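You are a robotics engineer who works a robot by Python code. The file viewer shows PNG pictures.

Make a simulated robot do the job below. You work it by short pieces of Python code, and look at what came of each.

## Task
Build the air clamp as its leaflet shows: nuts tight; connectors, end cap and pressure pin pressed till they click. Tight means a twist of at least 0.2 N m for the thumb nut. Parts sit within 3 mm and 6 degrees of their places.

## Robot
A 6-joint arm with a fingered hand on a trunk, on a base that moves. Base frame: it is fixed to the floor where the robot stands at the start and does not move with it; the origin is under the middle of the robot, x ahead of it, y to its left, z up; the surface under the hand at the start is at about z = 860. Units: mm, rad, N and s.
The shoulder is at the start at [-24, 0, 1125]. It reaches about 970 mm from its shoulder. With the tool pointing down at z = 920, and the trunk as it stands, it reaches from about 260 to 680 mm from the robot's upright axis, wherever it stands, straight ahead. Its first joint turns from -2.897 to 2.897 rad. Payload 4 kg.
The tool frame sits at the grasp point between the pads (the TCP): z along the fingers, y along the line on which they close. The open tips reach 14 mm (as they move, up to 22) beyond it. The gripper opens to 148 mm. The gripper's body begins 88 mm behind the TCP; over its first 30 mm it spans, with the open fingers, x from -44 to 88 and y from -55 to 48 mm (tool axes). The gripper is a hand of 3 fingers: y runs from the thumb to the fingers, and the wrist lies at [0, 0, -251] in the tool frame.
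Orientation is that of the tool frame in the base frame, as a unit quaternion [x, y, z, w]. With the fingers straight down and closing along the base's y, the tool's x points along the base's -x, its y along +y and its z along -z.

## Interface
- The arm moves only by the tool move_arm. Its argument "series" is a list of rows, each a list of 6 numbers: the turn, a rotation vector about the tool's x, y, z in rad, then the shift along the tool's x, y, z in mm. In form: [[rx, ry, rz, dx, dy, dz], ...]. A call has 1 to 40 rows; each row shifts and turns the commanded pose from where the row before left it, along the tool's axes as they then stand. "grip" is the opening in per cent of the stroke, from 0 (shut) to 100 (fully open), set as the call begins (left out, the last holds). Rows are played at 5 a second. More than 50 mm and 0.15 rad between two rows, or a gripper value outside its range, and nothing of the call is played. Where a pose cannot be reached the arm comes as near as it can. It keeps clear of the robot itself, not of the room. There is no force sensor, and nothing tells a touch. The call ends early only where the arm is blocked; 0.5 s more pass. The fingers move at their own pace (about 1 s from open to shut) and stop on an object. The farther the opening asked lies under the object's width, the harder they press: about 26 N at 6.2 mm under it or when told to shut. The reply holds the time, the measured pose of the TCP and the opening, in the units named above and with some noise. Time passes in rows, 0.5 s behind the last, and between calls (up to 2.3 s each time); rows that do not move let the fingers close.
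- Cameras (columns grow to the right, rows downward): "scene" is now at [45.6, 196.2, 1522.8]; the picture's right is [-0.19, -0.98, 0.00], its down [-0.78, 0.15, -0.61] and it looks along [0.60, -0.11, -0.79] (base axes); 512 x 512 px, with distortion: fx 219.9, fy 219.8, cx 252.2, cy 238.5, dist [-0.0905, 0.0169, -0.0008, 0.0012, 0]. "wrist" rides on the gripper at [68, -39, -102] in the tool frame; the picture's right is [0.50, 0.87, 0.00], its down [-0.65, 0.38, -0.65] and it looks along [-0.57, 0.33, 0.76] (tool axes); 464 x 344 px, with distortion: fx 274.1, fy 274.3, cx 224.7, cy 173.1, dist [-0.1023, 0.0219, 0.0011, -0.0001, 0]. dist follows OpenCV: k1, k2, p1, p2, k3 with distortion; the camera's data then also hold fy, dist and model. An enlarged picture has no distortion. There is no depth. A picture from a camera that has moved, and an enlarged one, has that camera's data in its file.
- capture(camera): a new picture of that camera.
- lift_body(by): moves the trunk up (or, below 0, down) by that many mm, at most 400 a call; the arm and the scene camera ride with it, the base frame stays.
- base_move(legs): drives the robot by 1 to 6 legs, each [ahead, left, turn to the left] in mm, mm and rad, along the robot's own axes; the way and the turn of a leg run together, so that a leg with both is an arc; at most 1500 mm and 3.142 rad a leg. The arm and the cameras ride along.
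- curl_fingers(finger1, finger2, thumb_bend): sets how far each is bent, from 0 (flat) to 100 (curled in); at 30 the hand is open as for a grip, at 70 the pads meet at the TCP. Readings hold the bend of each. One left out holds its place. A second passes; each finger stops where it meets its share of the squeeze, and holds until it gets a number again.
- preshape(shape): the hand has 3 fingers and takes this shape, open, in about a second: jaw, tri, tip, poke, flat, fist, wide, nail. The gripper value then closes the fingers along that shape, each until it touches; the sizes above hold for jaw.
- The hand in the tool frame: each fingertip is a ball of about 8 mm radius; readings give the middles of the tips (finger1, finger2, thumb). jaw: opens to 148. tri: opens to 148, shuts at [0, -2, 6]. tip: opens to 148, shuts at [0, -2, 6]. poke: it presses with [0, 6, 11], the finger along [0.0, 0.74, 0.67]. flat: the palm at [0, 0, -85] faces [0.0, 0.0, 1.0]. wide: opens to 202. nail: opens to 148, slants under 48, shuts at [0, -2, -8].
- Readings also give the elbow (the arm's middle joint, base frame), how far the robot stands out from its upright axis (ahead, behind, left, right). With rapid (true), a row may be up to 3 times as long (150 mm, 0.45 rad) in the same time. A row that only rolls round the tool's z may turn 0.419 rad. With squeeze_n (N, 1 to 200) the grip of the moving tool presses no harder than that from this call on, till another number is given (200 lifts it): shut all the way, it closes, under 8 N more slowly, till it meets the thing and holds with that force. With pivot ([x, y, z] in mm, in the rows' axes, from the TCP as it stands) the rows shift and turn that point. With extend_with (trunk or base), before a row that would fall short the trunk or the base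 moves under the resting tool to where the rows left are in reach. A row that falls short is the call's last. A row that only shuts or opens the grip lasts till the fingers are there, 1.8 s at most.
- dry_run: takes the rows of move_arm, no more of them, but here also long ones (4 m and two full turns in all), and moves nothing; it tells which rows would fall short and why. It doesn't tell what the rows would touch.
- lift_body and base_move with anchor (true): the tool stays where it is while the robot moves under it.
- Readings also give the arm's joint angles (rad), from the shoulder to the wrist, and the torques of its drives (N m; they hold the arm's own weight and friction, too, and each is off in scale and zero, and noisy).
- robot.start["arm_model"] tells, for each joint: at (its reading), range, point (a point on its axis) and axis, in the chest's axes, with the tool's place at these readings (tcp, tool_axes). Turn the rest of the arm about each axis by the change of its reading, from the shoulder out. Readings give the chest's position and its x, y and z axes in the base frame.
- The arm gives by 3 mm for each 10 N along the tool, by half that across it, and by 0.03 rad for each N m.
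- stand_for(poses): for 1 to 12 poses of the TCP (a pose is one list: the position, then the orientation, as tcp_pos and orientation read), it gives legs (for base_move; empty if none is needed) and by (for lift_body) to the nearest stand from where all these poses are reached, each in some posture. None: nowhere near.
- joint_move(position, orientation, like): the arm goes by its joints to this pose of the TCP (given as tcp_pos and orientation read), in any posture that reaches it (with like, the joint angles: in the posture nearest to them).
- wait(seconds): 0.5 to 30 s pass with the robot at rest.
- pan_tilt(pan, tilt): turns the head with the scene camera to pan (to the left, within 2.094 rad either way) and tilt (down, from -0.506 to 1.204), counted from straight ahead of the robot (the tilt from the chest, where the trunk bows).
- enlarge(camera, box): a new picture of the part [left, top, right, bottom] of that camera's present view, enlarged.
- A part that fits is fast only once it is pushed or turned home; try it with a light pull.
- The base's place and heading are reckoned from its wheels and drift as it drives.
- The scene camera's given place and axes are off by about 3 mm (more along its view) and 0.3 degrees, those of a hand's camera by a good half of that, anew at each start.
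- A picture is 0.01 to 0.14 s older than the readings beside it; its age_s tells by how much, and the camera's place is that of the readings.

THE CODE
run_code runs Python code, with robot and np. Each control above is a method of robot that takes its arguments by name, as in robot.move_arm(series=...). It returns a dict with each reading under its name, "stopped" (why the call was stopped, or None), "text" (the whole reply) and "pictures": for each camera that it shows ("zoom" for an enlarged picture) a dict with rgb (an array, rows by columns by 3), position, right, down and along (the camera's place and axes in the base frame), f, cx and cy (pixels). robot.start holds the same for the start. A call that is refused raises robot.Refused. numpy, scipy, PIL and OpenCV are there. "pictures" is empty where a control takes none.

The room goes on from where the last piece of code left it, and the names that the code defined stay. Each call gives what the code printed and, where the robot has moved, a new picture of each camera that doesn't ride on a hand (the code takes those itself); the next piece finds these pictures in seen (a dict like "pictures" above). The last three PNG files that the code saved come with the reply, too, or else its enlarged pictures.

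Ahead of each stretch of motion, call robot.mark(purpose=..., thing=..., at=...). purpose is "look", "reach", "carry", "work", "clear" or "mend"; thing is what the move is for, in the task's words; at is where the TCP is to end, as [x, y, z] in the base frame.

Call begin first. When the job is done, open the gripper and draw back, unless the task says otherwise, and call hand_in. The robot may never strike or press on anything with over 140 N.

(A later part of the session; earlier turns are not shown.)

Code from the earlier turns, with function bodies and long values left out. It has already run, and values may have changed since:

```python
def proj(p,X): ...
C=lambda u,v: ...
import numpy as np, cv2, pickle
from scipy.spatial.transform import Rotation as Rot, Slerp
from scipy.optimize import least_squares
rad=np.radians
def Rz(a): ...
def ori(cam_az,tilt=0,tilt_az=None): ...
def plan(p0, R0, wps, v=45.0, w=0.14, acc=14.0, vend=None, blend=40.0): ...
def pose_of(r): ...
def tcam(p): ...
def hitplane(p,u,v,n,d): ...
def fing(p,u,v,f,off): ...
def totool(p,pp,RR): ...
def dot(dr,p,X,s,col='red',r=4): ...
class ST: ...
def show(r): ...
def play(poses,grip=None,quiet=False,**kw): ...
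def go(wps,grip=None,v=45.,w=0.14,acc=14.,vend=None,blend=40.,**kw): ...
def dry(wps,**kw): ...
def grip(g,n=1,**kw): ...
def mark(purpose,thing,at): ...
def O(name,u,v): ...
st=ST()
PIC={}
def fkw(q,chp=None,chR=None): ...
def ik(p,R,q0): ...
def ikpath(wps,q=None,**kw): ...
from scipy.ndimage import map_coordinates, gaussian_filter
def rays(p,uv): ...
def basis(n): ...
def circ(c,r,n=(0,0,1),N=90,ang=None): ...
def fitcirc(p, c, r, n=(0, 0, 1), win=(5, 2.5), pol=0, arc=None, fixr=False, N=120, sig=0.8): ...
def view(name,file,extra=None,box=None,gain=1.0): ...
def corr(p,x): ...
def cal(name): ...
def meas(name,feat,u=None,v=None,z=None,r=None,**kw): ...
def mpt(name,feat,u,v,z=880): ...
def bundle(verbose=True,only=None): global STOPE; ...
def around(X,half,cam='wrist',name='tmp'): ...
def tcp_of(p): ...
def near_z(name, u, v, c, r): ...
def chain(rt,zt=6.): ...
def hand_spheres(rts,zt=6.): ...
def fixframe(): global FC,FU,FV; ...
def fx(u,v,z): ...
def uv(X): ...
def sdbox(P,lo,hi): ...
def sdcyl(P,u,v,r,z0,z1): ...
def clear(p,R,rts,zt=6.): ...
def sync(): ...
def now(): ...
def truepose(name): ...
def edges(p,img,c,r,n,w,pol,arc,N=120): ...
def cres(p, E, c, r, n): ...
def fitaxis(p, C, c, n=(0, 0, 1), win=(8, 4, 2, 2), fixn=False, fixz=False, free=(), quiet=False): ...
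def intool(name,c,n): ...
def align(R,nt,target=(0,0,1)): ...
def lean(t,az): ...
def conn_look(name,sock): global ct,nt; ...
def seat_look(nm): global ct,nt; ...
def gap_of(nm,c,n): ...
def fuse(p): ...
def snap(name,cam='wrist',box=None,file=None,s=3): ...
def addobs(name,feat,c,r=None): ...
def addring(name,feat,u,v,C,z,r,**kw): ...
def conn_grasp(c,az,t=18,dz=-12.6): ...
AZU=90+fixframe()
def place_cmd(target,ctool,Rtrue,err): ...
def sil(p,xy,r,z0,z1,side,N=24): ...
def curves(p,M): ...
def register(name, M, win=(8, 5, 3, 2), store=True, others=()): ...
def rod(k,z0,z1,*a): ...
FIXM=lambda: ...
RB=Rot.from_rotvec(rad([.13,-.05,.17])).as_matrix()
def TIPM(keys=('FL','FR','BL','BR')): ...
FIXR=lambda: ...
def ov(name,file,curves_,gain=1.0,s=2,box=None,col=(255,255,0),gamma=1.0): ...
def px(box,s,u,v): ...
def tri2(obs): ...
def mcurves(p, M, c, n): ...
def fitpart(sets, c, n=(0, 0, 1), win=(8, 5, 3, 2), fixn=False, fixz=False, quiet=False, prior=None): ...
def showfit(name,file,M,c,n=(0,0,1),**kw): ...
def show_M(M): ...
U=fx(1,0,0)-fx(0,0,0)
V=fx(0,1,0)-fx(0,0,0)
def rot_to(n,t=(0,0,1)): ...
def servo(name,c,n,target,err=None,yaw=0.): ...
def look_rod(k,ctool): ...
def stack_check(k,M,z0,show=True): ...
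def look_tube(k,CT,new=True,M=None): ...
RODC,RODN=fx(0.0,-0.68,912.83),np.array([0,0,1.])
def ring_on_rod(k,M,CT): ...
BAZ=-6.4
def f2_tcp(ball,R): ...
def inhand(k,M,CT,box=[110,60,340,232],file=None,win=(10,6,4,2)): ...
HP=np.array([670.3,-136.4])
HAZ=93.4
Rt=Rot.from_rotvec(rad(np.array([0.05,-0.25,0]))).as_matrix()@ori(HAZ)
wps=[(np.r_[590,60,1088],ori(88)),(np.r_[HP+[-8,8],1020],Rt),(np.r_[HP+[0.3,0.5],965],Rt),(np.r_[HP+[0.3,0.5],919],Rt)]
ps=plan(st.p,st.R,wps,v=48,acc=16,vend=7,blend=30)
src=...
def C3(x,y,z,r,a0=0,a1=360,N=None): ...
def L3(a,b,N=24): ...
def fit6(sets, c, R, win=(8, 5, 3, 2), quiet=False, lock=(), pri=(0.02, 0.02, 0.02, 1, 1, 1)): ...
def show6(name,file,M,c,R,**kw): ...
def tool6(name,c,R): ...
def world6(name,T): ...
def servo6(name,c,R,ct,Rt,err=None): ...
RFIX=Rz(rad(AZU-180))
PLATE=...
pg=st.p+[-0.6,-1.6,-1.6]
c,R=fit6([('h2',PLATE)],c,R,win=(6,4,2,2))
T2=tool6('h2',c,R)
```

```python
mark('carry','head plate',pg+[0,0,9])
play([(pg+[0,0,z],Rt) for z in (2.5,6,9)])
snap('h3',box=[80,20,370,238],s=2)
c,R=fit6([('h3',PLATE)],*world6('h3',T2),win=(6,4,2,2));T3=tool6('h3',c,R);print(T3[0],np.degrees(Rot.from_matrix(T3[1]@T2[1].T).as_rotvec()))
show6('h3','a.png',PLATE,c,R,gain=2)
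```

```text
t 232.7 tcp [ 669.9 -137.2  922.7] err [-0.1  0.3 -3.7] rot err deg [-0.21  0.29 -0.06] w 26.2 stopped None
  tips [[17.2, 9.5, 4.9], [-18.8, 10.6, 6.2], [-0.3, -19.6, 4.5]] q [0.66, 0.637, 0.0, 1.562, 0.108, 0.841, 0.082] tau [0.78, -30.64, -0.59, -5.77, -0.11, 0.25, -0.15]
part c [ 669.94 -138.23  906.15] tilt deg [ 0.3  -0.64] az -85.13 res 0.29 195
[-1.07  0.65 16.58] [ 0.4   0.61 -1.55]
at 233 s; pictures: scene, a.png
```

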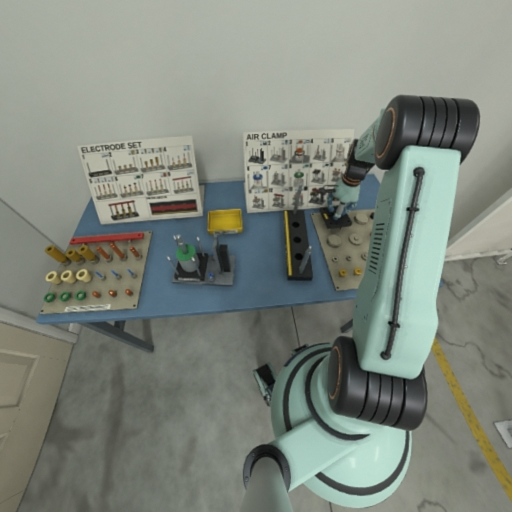

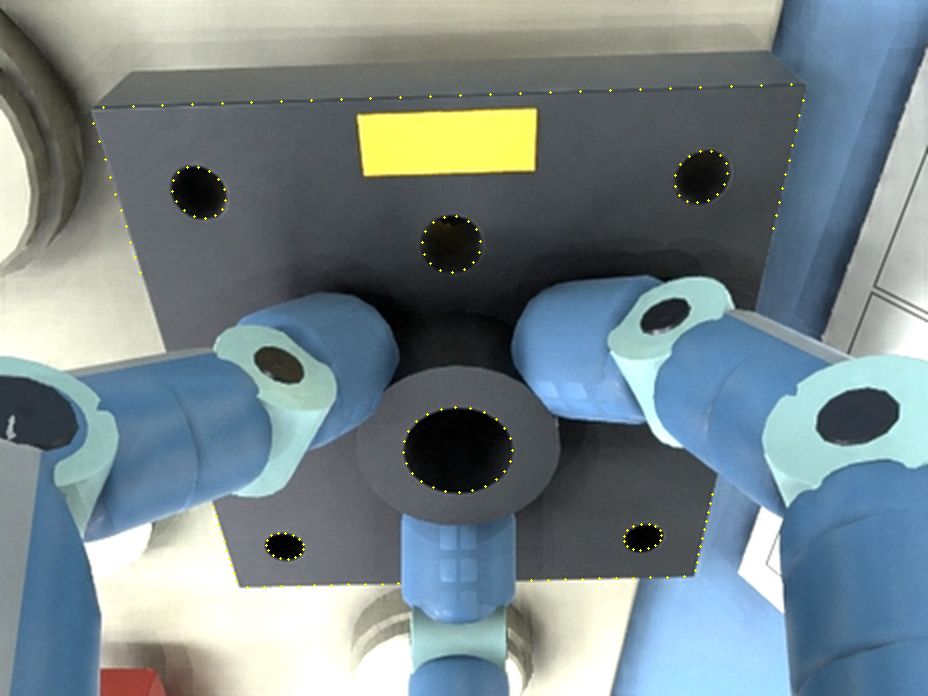

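```python
r=robot.wait(seconds=2);print(r['width'],r['fingertips'])
snap('h4',box=[80,20,370,238],s=2)
c,R=fit6([('h4',PLATE)],*world6('h4',T3),win=(6,4,2,2));T4=tool6('h4',c,R);print(T4[0],np.degrees(Rot.from_matrix(T4[1]@T3[1].T).as_rotvec()))
show6('h4','a.png',PLATE,c,R,gain=2)
```

```text
26.2 [[17.2, 9.5, 4.9], [-19.9, 10.8, 5.9], [-0.3, -19.6, 4.5]]
part c [ 669.92 -138.28  906.16] tilt deg [ 0.44 -0.65] az -86.04 res 0.28 194
[-1.15  0.69 16.53] [ 0.13 -0.06  0.91]
at 235 s; pictures: scene, a.png
```

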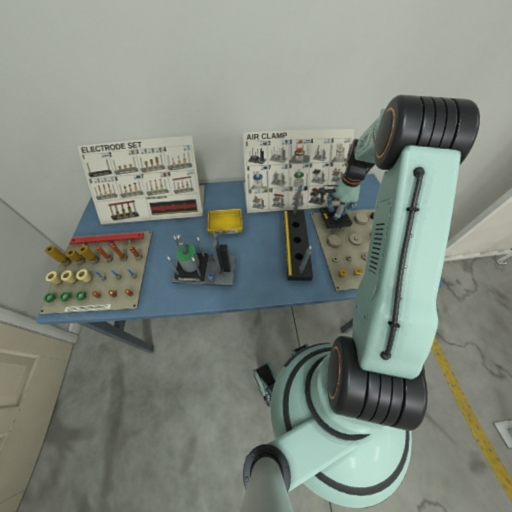

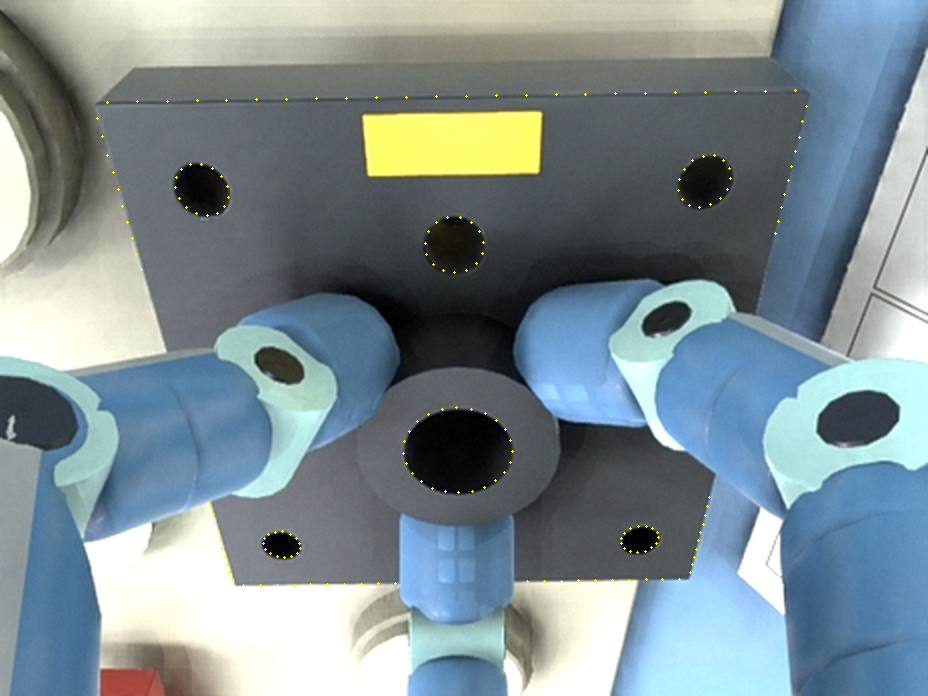

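```python
Rf0=RFIX@T4[1].T;Rf=RB@Rf0
tgt=fx(0.2,-0.5,1077)-Rf0@T4[0]-[0,0.3,-3.2]
mark('carry','head plate',tgt)
P0=st.p.copy()
go([(P0+[0,0,45],Rt),(np.r_[600,-60,1075],Rt),(np.r_[575,150,1105],ori(88)),(np.r_[tgt[:2]+[6,-20],1112],Rf),(tgt+[0,0,8],Rf),(tgt,Rf)],v=36,acc=9,vend=6,blend=35)
snap('h5',box=[80,20,370,238],s=2)
c,R=fit6([('h5',PLATE)],*world6('h5',T4),win=(8,5,3,2,2));T5=tool6('h5',c,R);print(uv(c),T5[0],np.degrees(Rot.from_matrix(T5[1]@T4[1].T).as_rotvec()))
snap('h5w',file='a.png',s=2)
snap('h5s',cam='scene',box=[145,205,235,295],file='b.png',s=2)
```

```text
t 239.8 tcp [ 499.3  397.5 1092.7] err [-0.7  -0.6  -4.01] rot err deg [-0.08  0.22  0.24] w 25.2 stopped None
  tips [[17.2, 9.5, 5.9], [-18.9, 12.2, 6.7], [0.3, -18.2, 5.5]] q [-0.475, 0.304, 0.0, 1.571, -0.077, 1.157, 1.494] tau [-0.93, -26.19, -0.36, -6.46, 0.02, 0.06, -0.21]
part c [ 500.97  395.57 1076.72] tilt deg [ 0.57 -0.67] az -94.19 res 0.24 190
[   1.34    0.7  1076.72] [-1.33  2.29 17.08] [ 0.74  0.26 -2.37]
at 240 s; pictures: scene, a.png, b.png
```

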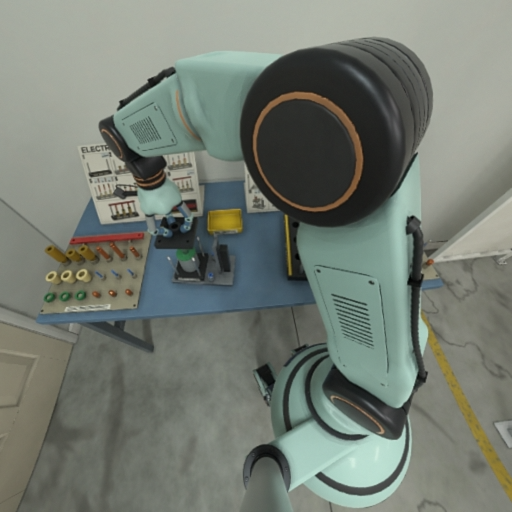

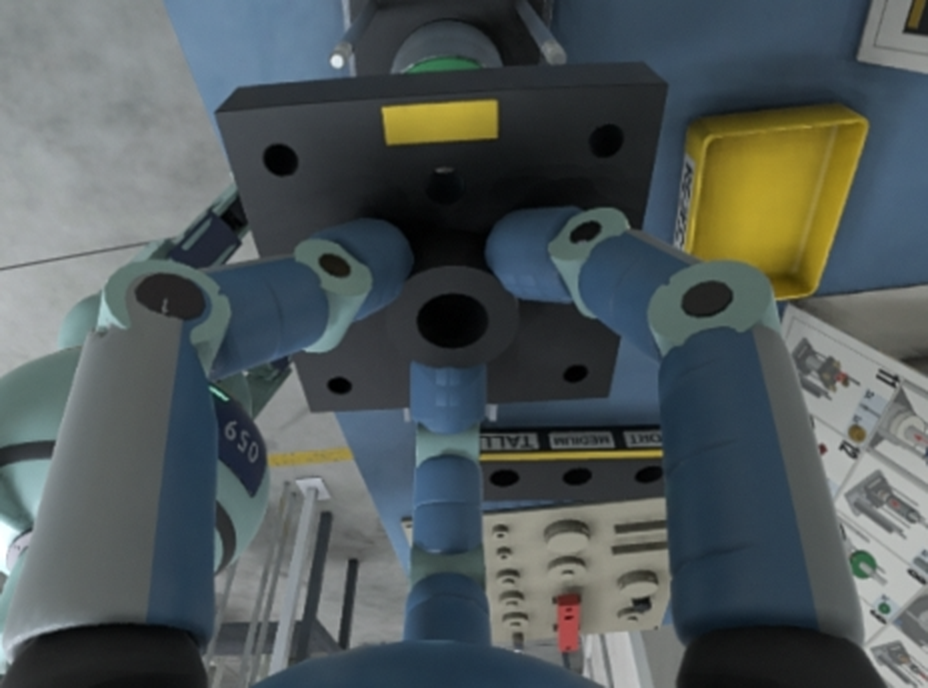

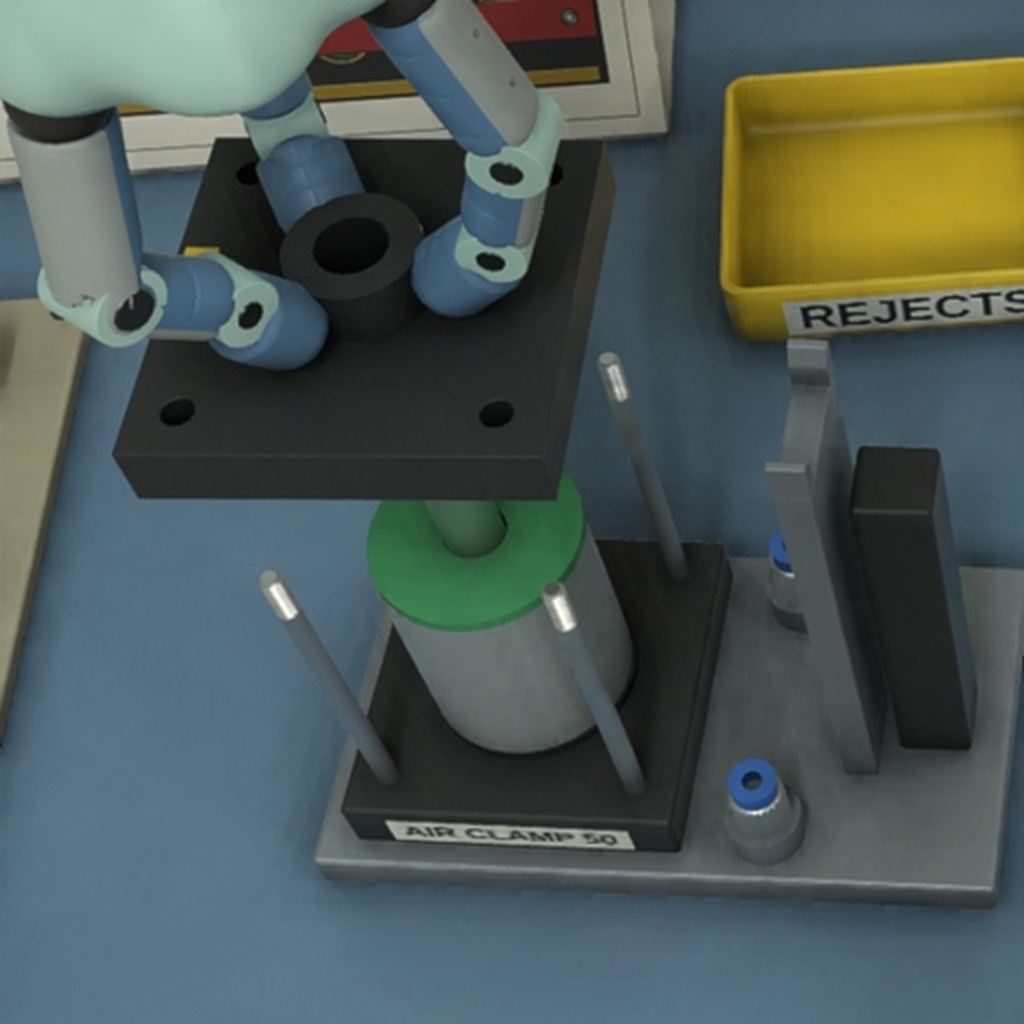

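```python
def look_plate(k,T,M,new=True):
    if new: snap(k,box=[80,20,370,238],s=2)
    snap(k+'f',box=[130,0,320,100],s=2)
    register(k+'f',M,win=(6,4,2,2))
    c,R=fit6([(k,PLATE)],*world6(k,T),win=(8,5,3,2,2),quiet=True);T_=tool6(k,c,R)
    yaw=np.degrees(Rot.from_matrix(R@RFIX.T).as_rotvec())
    print('plate top',uv(c),'bottom',uv(c-16*R[:,2]),'rot',yaw,'tool',T_[0],'err',truepose(k)[0]-st.p)
    for a in (-36,36):print('   holes',[(uv(c+R@np.array([a,b,-16]))[:2]-[a,b]).round(2).tolist() for b in (-36,36)])
    return c,R,T_
M5=TIPM(('FL',))+[rod('FL',930,980),rod('BL',930,980),('arc',fx(0,0,897),28.95,AZU-50,AZU+50),('arc',fx(0,0,971),28.95,AZU-30,AZU+30)]
c,R,T5=look_plate('h5',T5,M5,new=False)
view('h5f','a.png',gain=1.5)
```

```text
reg [-0.37  1.16 -0.91 -0.46 -0.27 -0.08] res 0.23 178
plate top [   1.65    0.28 1078.22] bottom [   1.49    0.1  1062.22] rot [0.67 0.57 2.66] tool [-1.31  2.29 17.07] err [-0.54 -0.14 -1.46]
   holes [[3.2, -1.53], [-0.15, -1.61]]
   holes [[3.12, 1.81], [-0.23, 1.73]]
at 240 s; pictures: a.png
```

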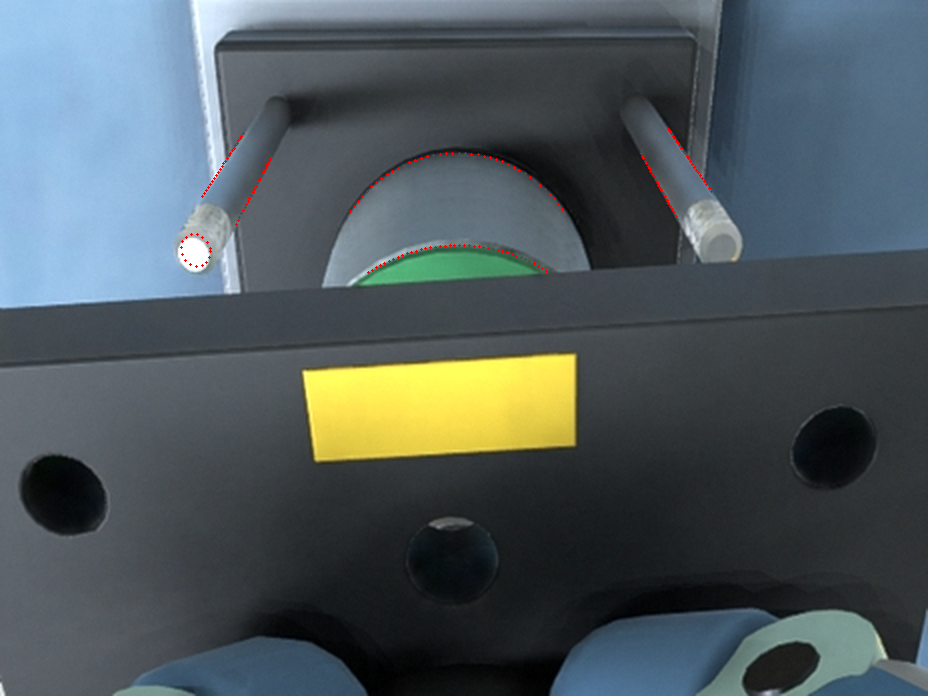

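```python
M5=TIPM(('FL',))+[rod('FL',897,975),rod('BL',897,975),('arc',fx(0,0,897),28.95,AZU-50,AZU+50)]
c,R,T5=look_plate('h5',T5,M5,new=False)
pc,Rc=servo6('h5',c,R,fx(0.3,-0.5,1045.5),RFIX,err=(-0.3,0,-3.0))
mark('carry','head plate',pc)
Rm=Slerp([0,1],Rot.from_matrix([st.R,Rc]))
P0=st.p.copy();dz=P0[2]-pc[2]
play([(np.r_[P0[:2]+(pc-P0)[:2]*f,P0[2]-z],Rm(g).as_matrix()) for f,g,z in ((.7,.4,2),(1,.8,6),(1,1,11),(1,1,17),(1,1,24),(1,1,dz-2.5),(1,1,dz))])
M6=[rod('FL',897,965),rod('BL',897,965),('arc',fx(0,0,897),28.95,AZU-50,AZU+50)]
c,R,T6=look_plate('h6',T5,M6)
view('h6f','a.png',gain=1.5);show6('h6','b.png',PLATE,c,R,gain=2)
```

```text
reg [-0.41  1.41 -1.16 -0.28 -0.26 -0.08] res 0.24 142
plate top [   1.64    0.25 1078.56] bottom [   1.47    0.06 1062.56] rot [0.68 0.57 2.66] tool [-1.31  2.29 17.07] err [-0.58 -0.12 -1.12]
   holes [[3.18, -1.57], [-0.16, -1.65]]
   holes [[3.1, 1.77], [-0.24, 1.69]]
t 241.7 tcp [ 499.5  400.5 1061.6] err [ 0.41  0.85 -3.89] rot err deg [0.31 0.36 0.13] w 24.6 stopped None
  tips [[17.2, 9.5, 5.9], [-18.9, 12.2, 6.7], [0.3, -18.2, 5.5]] q [-0.48, 0.337, 0.0, 1.616, -0.091, 1.08, 1.559] tau [-0.96, -26.99, -0.69, -6.49, -0.14, 0.16, -0.1]
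reg [ 0.06  2.27 -1.24 -0.21 -0.13 -0.05] res 0.24 140
plate top [   0.13   -0.84 1047.12] bottom [   0.11   -0.83 1031.12] rot [ 0.07 -0.03 -0.35] tool [-1.34  2.23 17.17] err [-0.49  0.09 -1.25]
   holes [[-0.11, -0.61], [0.33, -0.61]]
   holes [[-0.11, -1.05], [0.33, -1.05]]
at 242 s; pictures: scene, a.png, b.png
```

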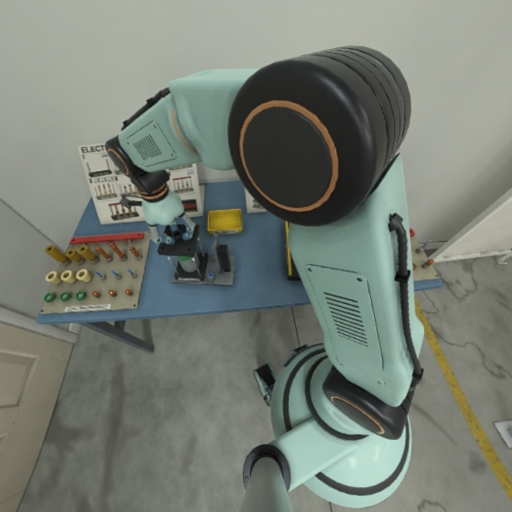

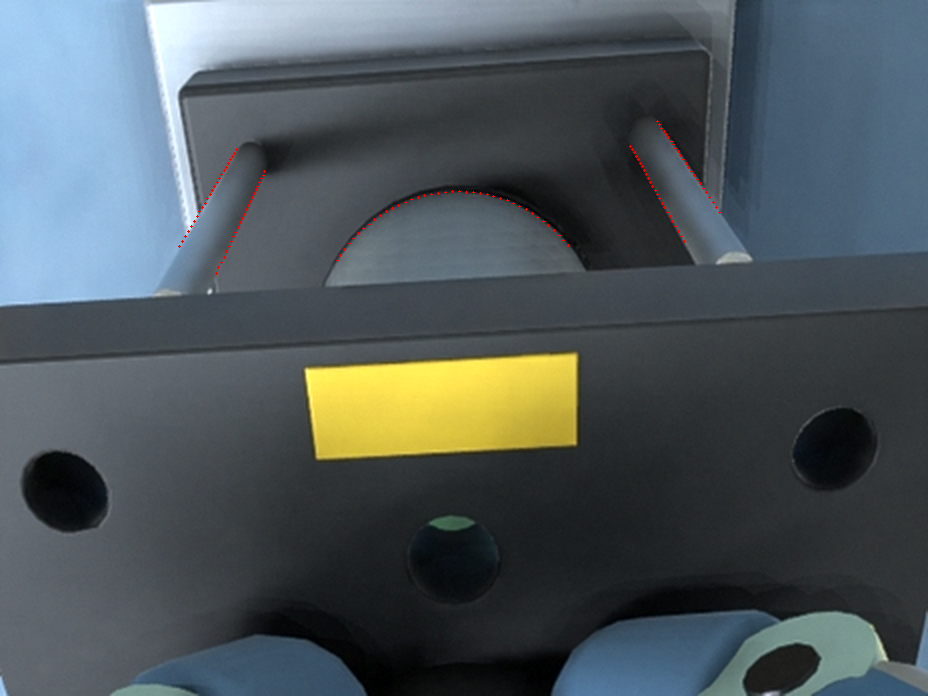

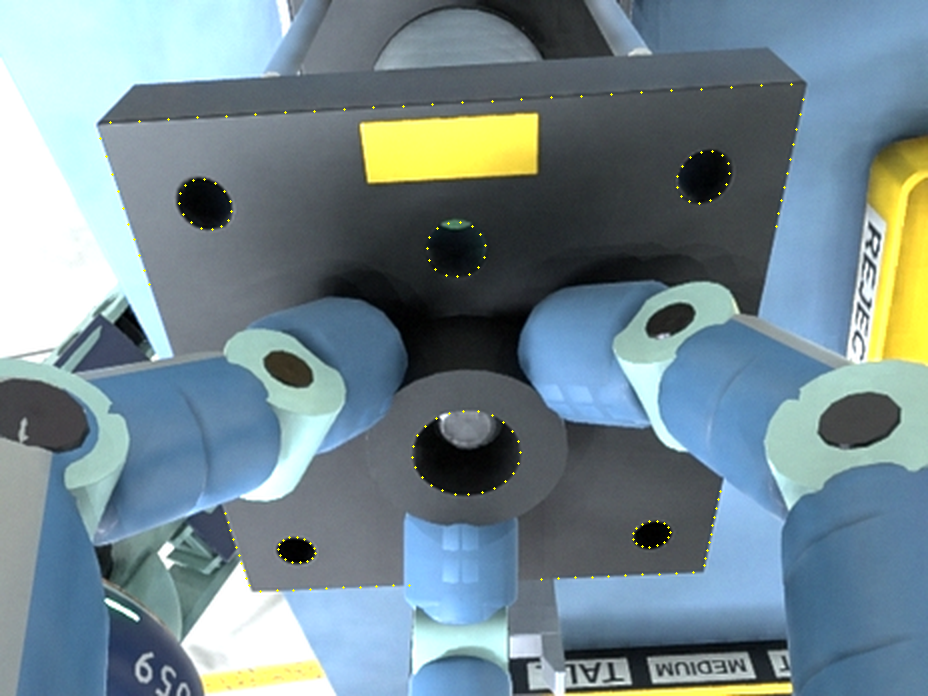

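```python
P0=st.p+0.4*V+0.1*U;Rc=Rz(rad(0.3))@st.R
mark('carry','head plate',P0+[0,0,-22.5])
play([(P0+[0,0,-z],Rc) for z in (2,4.5,7.5,11.5,16,20,22.5)])
M7=[rod('FL',897,945),rod('BL',897,945),('arc',fx(0,0,897),28.95,AZU-40,AZU+40)]
c,R,T7=look_plate('h7',T6,M7)
view('h7f','a.png',gain=1.5);show6('h7','b.png',PLATE,c,R,gain=2)
snap('h7s',cam='scene',box=[155,220,220,285],file='c.png',s=2)
```

```text
t 243.6 tcp [ 499.6  399.5 1040.7] err [ 0.12  0.   -2.29] rot err deg [ 0.31  0.37 -0.17] w 24.6 stopped None
  tips [[17.2, 9.5, 5.9], [-18.9, 12.2, 6.7], [0.3, -18.2, 5.5]] q [-0.475, 0.36, 0.0, 1.646, -0.093, 1.028, 1.56] tau [-0.65, -26.76, -0.16, -6.38, -0.13, 0.19, -0.1]
reg [ 0.05  2.13 -1.41 -0.12 -0.06 -0.03] res 0.23 137
plate top [   0.48    0.23 1025.79] bottom [   0.51    0.28 1009.79] rot [-0.14 -0.15 -0.36] tool [-1.31  2.26 17.23] err [ 0.1  -0.24 -0.02]
   holes [[0.29, 0.5], [0.74, 0.5]]
   holes [[0.29, 0.05], [0.74, 0.05]]
at 244 s; pictures: scene, a.png, b.png, c.png
```

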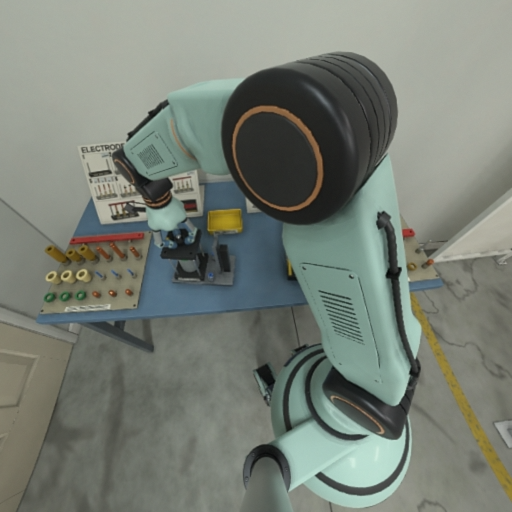

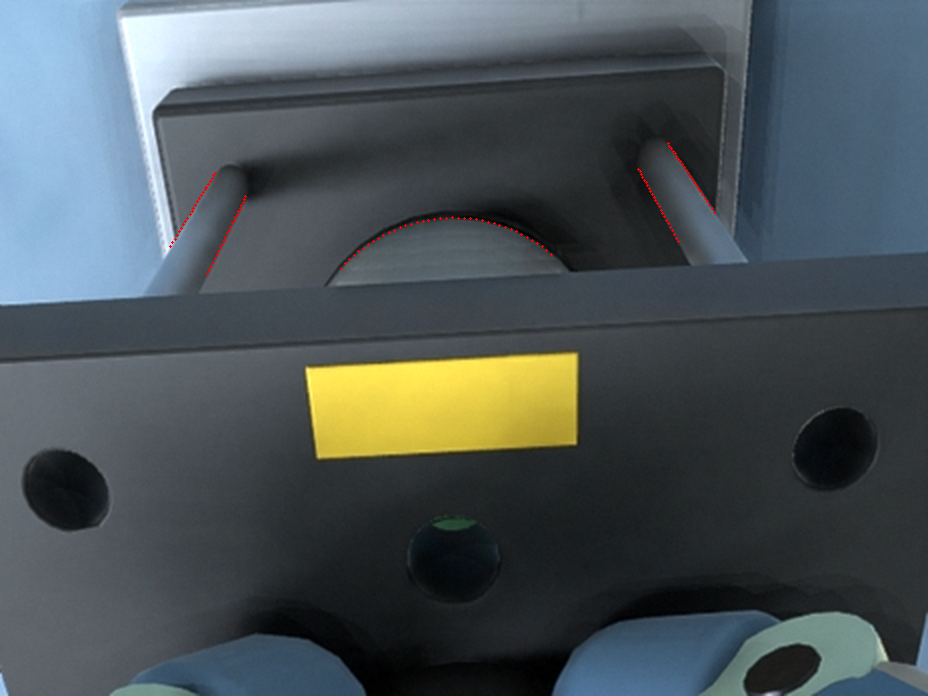

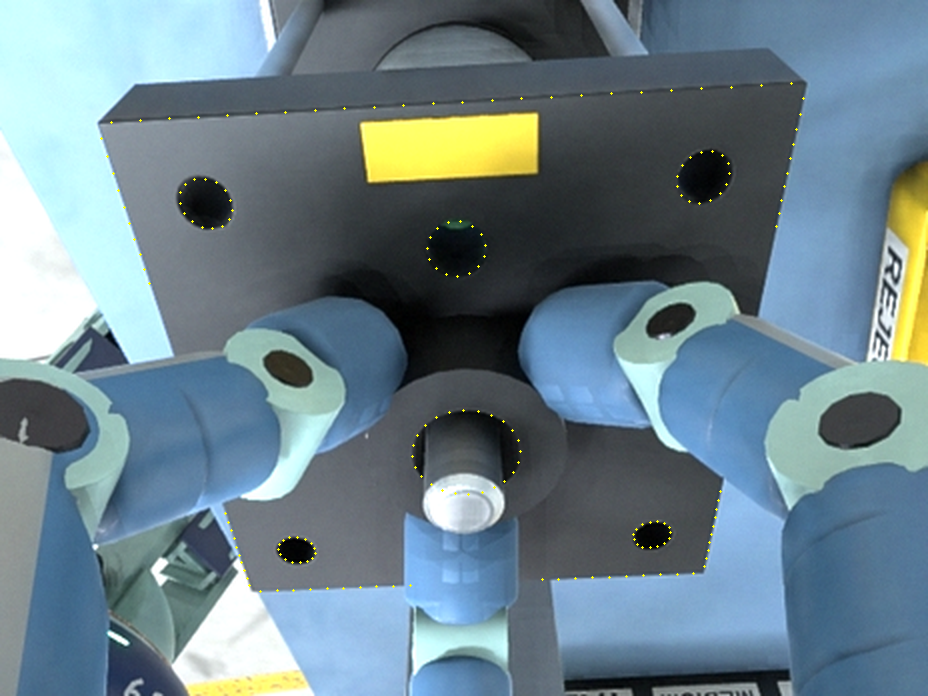

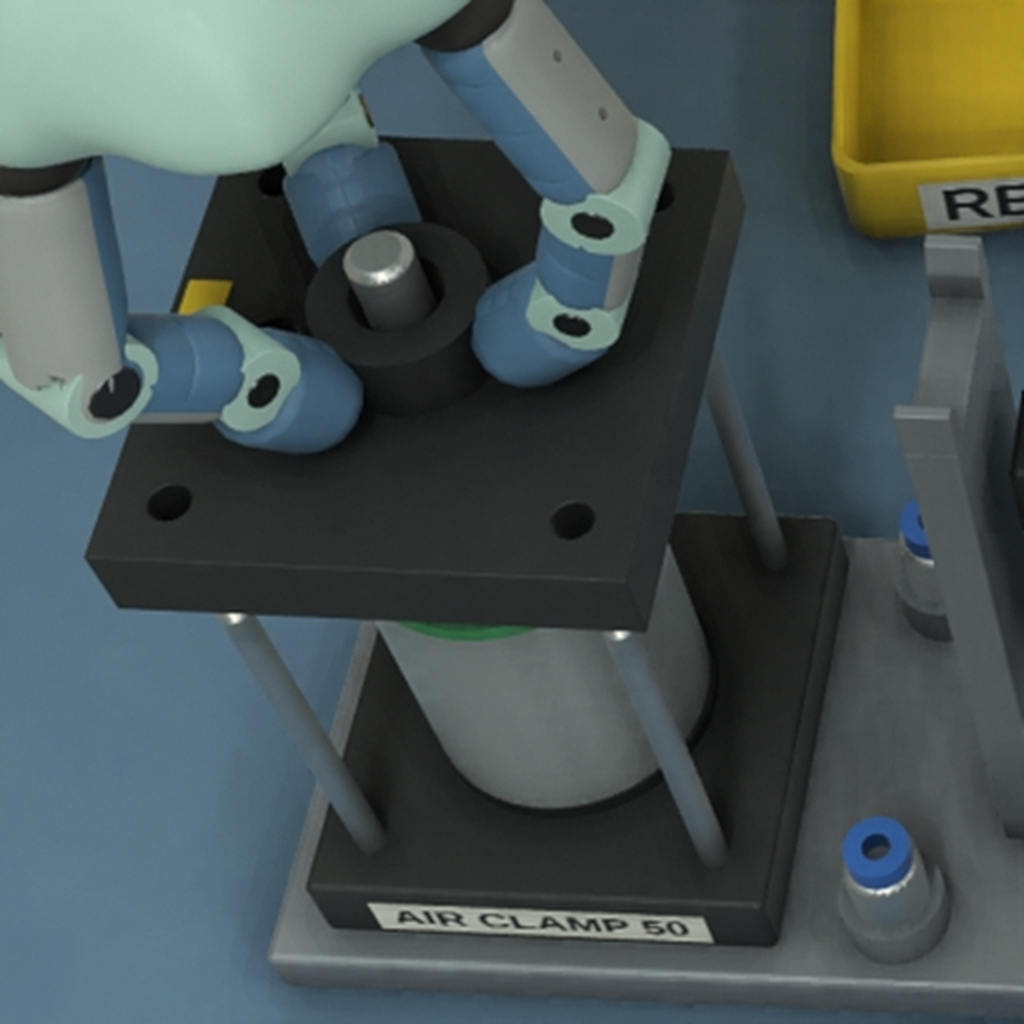

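```python
cr,nr=fitpart([('h7',[('c',137.7,6,[(0,360)])])],fx(0.3,0,912.83),fixn=True,win=(6,4,2,2));print('rod',uv(cr),'rel plate',uv(cr)-uv(c))
Ms=[rod('FL',897,975),rod('FR',897,975),rod('BR',897,950),('arc',fx(0,0,897),28.95,BAZ+140,BAZ+220)]
register('h7s',Ms,win=(6,4,2,2))
PLS=[C3(a,-36,0,3.72) for a in (-36,36)]+[L3((-46,-48,0),(46,-48,0)),L3((-46,-48,-16),(46,-48,-16)),L3((48,-46,0),(48,46,0)),L3((48,-46,-16),(48,46,-16)),L3((-48,-46,0),(-48,-20,0),10),L3((25,48,0),(46,48,0),10)]
c2,R2=fit6([('h7s',PLS)],c,R,win=(6,4,2,2),lock=(3,4));print(uv(c2),np.degrees(Rot.from_matrix(R2@RFIX.T).as_rotvec()))
c2,R2=fit6([('h7s',PLS)],c-[0,0,2],R,win=(6,4,2,2),lock=(2,3,4));print(uv(c2),np.degrees(Rot.from_matrix(R2@RFIX.T).as_rotvec()))
show6('h7s','b.png',PLS,c2,R2,gain=2)
```

```text
part c [499.97 396.66 915.79] tilt deg [0. 0.] res 0.02 93
rod [  0.38  -0.43 915.79] rel plate [  -0.1    -0.66 -110.  ]
reg [ 0.37  0.53  0.25  0.02  0.08 -0.2 ] res 0.23 182
part c [ 499.85  396.3  1024.22] tilt deg [-0.15  0.14] az -97.22 res 0.26 144
[   0.75   -0.5  1024.22] [-0.14 -0.15 -0.36]
part c [ 500.13  396.43 1023.79] tilt deg [-0.15  0.14] az -97.23 res 0.27 144
[   0.59   -0.24 1023.79] [-0.14 -0.15 -0.37]
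at 244 s; pictures: b.png
```

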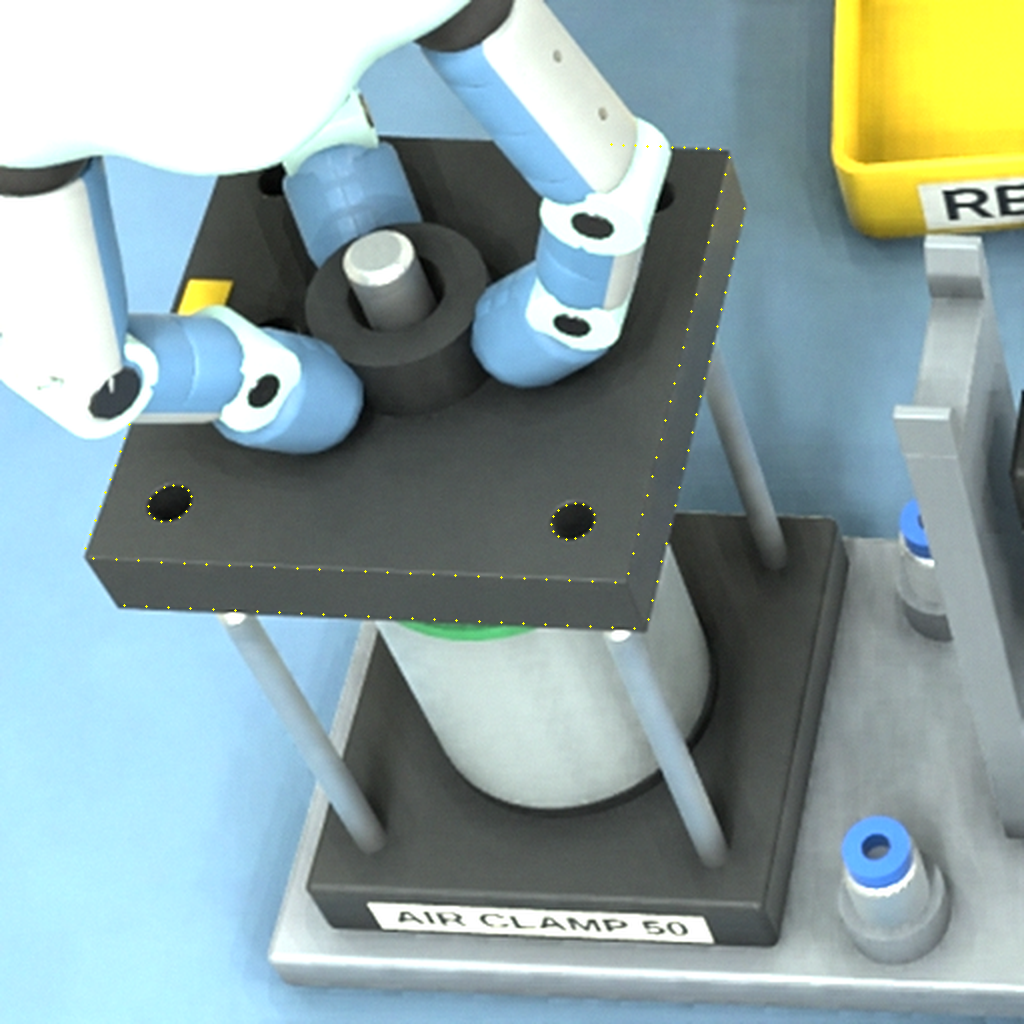

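```python
P0=st.p-0.45*U;Rc=Rz(rad(0.3))@st.R
mark('carry','head plate',P0+[0,0,-10])
play([(P0+[0,0,-z],Rc) for z in (1.5,3.5,5.5,7.5,10)])
def plate_z(k,T):
    snap(k,box=[80,20,370,238],s=2)
    c,R=fit6([(k,PLATE)],*world6(k,T),win=(8,5,3,2,2),quiet=True);T_=tool6(k,c,R)
    cr,nr=fitpart([(k,[('c',137.7,6,[(0,360)])])],fx(0.3,0,912.83),fixn=True,win=(12,8,4,2,2),quiet=True)
    print('plate top',uv(c),'rot',np.degrees(Rot.from_matrix(R@RFIX.T).as_rotvec()),'tool',T_[0],'top z by rod tip %.2f'%(c[2]-cr[2]+912.83))
    return c,R,T_
c,R,T8=plate_z('h8',T7)
show6('h8','b.png',PLATE,c,R,gain=2)
```

```text
t 245.1 tcp [ 498.6  401.7 1029.4] err [-0.93  1.75 -3.59] rot err deg [-0.26  0.49  0.04] w 24.5 stopped None
  tips [[17.2, 9.5, 5.9], [-18.9, 12.2, 6.7], [0.3, -18.2, 5.5]] q [-0.48, 0.377, 0.0, 1.651, -0.101, 1.014, 1.562] tau [-0.88, -27.09, -0.32, -6.42, -0.08, 0.09, -0.14]
plate top [  -0.98   -0.27 1012.5 ] rot [-0.57 -0.06  0.13] tool [-1.38  2.41 17.25] top z by rod tip 1012.00
at 245 s; pictures: scene, b.png
```

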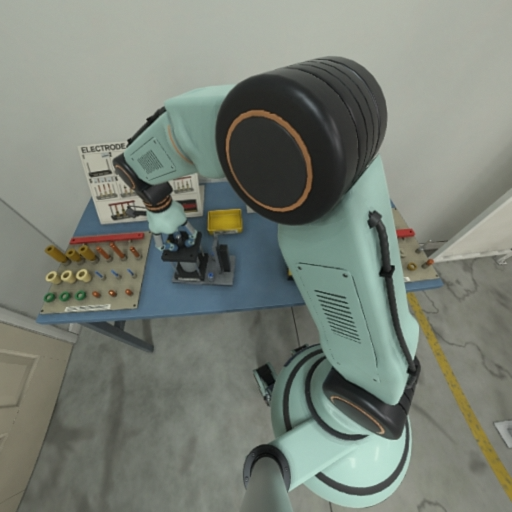

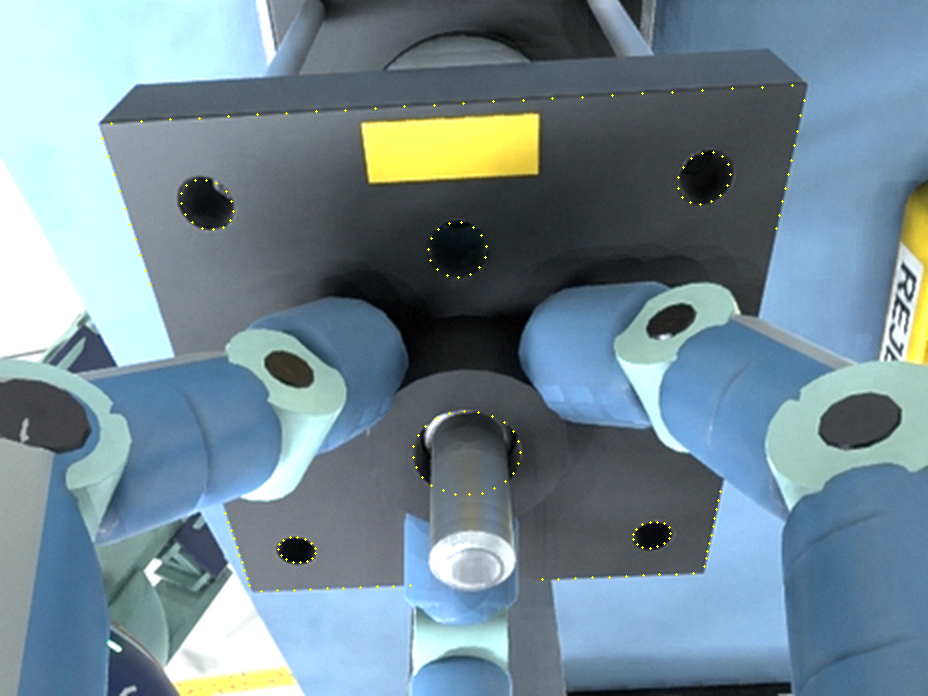

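```python
P0=st.p+0.5*U;Rc=st.R
mark('carry','head plate',P0+[0,0,-26.5])
play([(P0+[0,0,-z],Rc) for z in (3,8,13.5,19,23,25.3,26.5)])
snap('h9',box=[80,20,370,238],s=2)
c,R=fit6([('h9',PLATE)],*world6('h9',T8),win=(8,5,3,2,2),quiet=True);T9=tool6('h9',c,R);print(uv(c),T9[0],np.degrees(Rot.from_matrix(R@RFIX.T).as_rotvec()))
show6('h9','b.png',PLATE,c,R,gain=2)
snap('h9s',cam='scene',box=[155,220,220,285],file='c.png',s=2)
```

```text
t 247.0 tcp [ 498.7  399.4 1004.6] err [-0.77 -0.05 -1.89] rot err deg [-0.16  0.28 -0.11] w 24.5 stopped None
  tips [[17.2, 9.5, 5.9], [-18.9, 12.2, 6.7], [0.3, -18.2, 5.5]] q [-0.475, 0.407, 0.0, 1.682, -0.103, 0.949, 1.564] tau [-0.72, -22.9, -0.35, -4.58, -0.14, 0.16, -0.05]
[  0.81  -0.41 988.63] [-1.28  2.3  16.94] [ 0.05 -0.07  0.12]
at 247 s; pictures: scene, b.png, c.png
```

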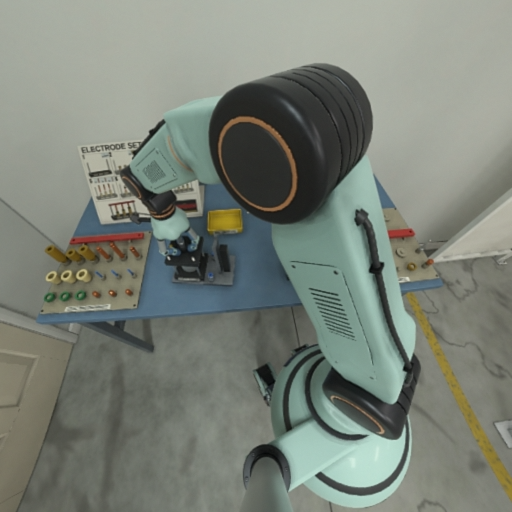

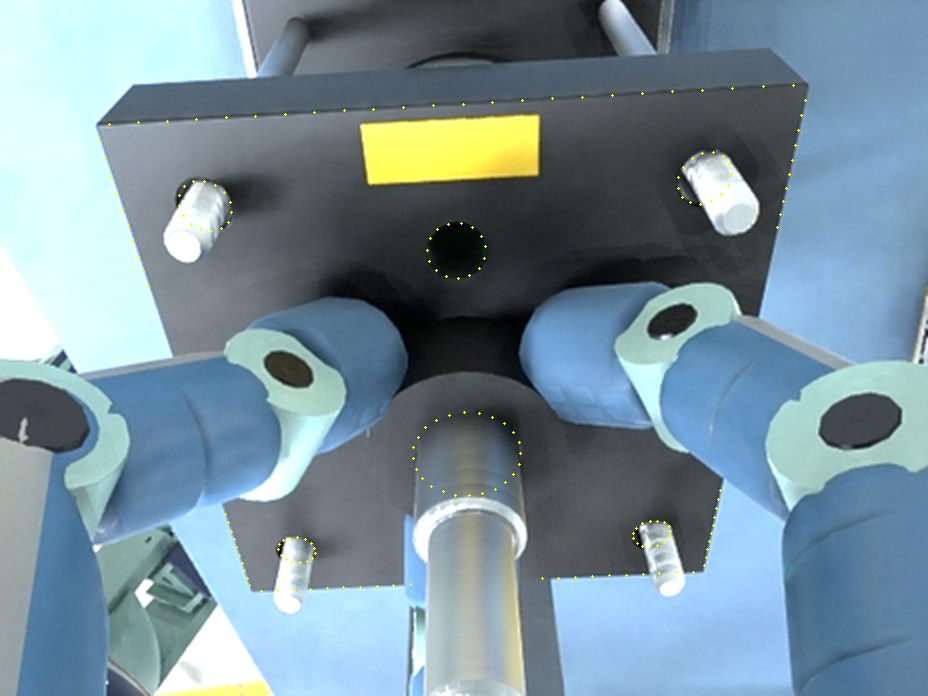

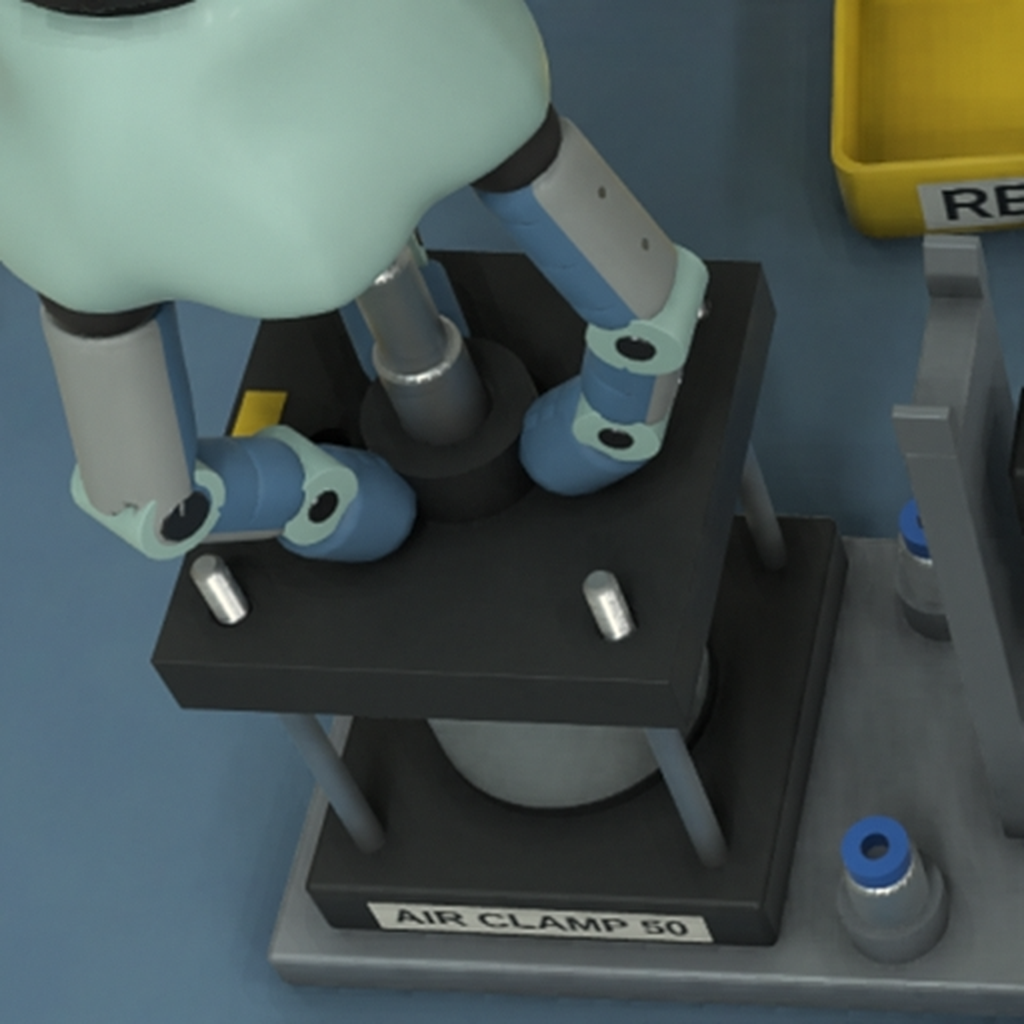

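```python
P0=st.p.copy();R0=st.R.copy()
mark('clear','head plate',np.r_[P0[:2],1088])
play([(P0,R0)]*2+plan(P0,R0,[(np.r_[P0[:2],1088],R0)],v=30,acc=10,vend=20),grip=33)
snap('h10',box=[100,10,360,205],s=2)
register('h10',TIPM()+[rod('FL',900,945),rod('BL',900,945)],win=(6,4,2,2))
PLT=[C3(-27,0,0,4.42),C3(0,0,16,16,100,260),L3((-48,-46,0),(-48,46,0)),L3((-48,-46,-16),(-48,46,-16)),L3((-46,-48,0),(20,-48,0)),L3((-46,48,0),(20,48,0)),L3((48,-30,0),(48,-14,0),10),L3((48,14,0),(48,30,0),10)]
c,R=fit6([('h10',PLT)],fx(0,0,987),RFIX,win=(6,4,2,2));print(uv(c),np.degrees(Rot.from_matrix(R@RFIX.T).as_rotvec()));PLC,PLR=c,R
show6('h10','a.png',PLT,c,R,gain=1.6)
cr,nr=fitpart([('h10',[('c',137.7,6,[(0,360)]),('c',109.9,8,[(-100,100)])])],RODC,RODN,win=(5,3,2,2),fixn=True);print('rod',uv(cr))
snap('nts',cam='scene',box=[332,252,402,287],file='b.png',s=2)
```

```text
t 249.8 tcp [ 499.2  401.1 1086.4] err [-0.27  1.65 -1.6 ] rot err deg [0.04 0.38 0.04] w 48.7 stopped None
  tips [[28.4, 15.7, 5.9], [-28.0, 16.0, 6.0], [0.0, -32.8, 5.2]] q [-0.485, 0.316, 0.0, 1.576, -0.094, 1.145, 1.552] tau [-0.04, -21.6, -0.62, -5.8, -0.09, 0.21, -0.2]
reg [ 0.04 -0.07  1.01  0.01 -0.02 -0.09] res 0.19 59
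part c [499.74 397.51 987.56] tilt deg [-0.12 -0.16] az -96.60 res 0.22 119
[ -0.43  -0.76 987.56] [ 0.16 -0.12  0.26]
part c [499.88 397.1  912.83] tilt deg [0. 0.] res 0.05 131
rod [ -0.05  -0.57 912.83]
at 250 s; pictures: scene, a.png, b.png
```

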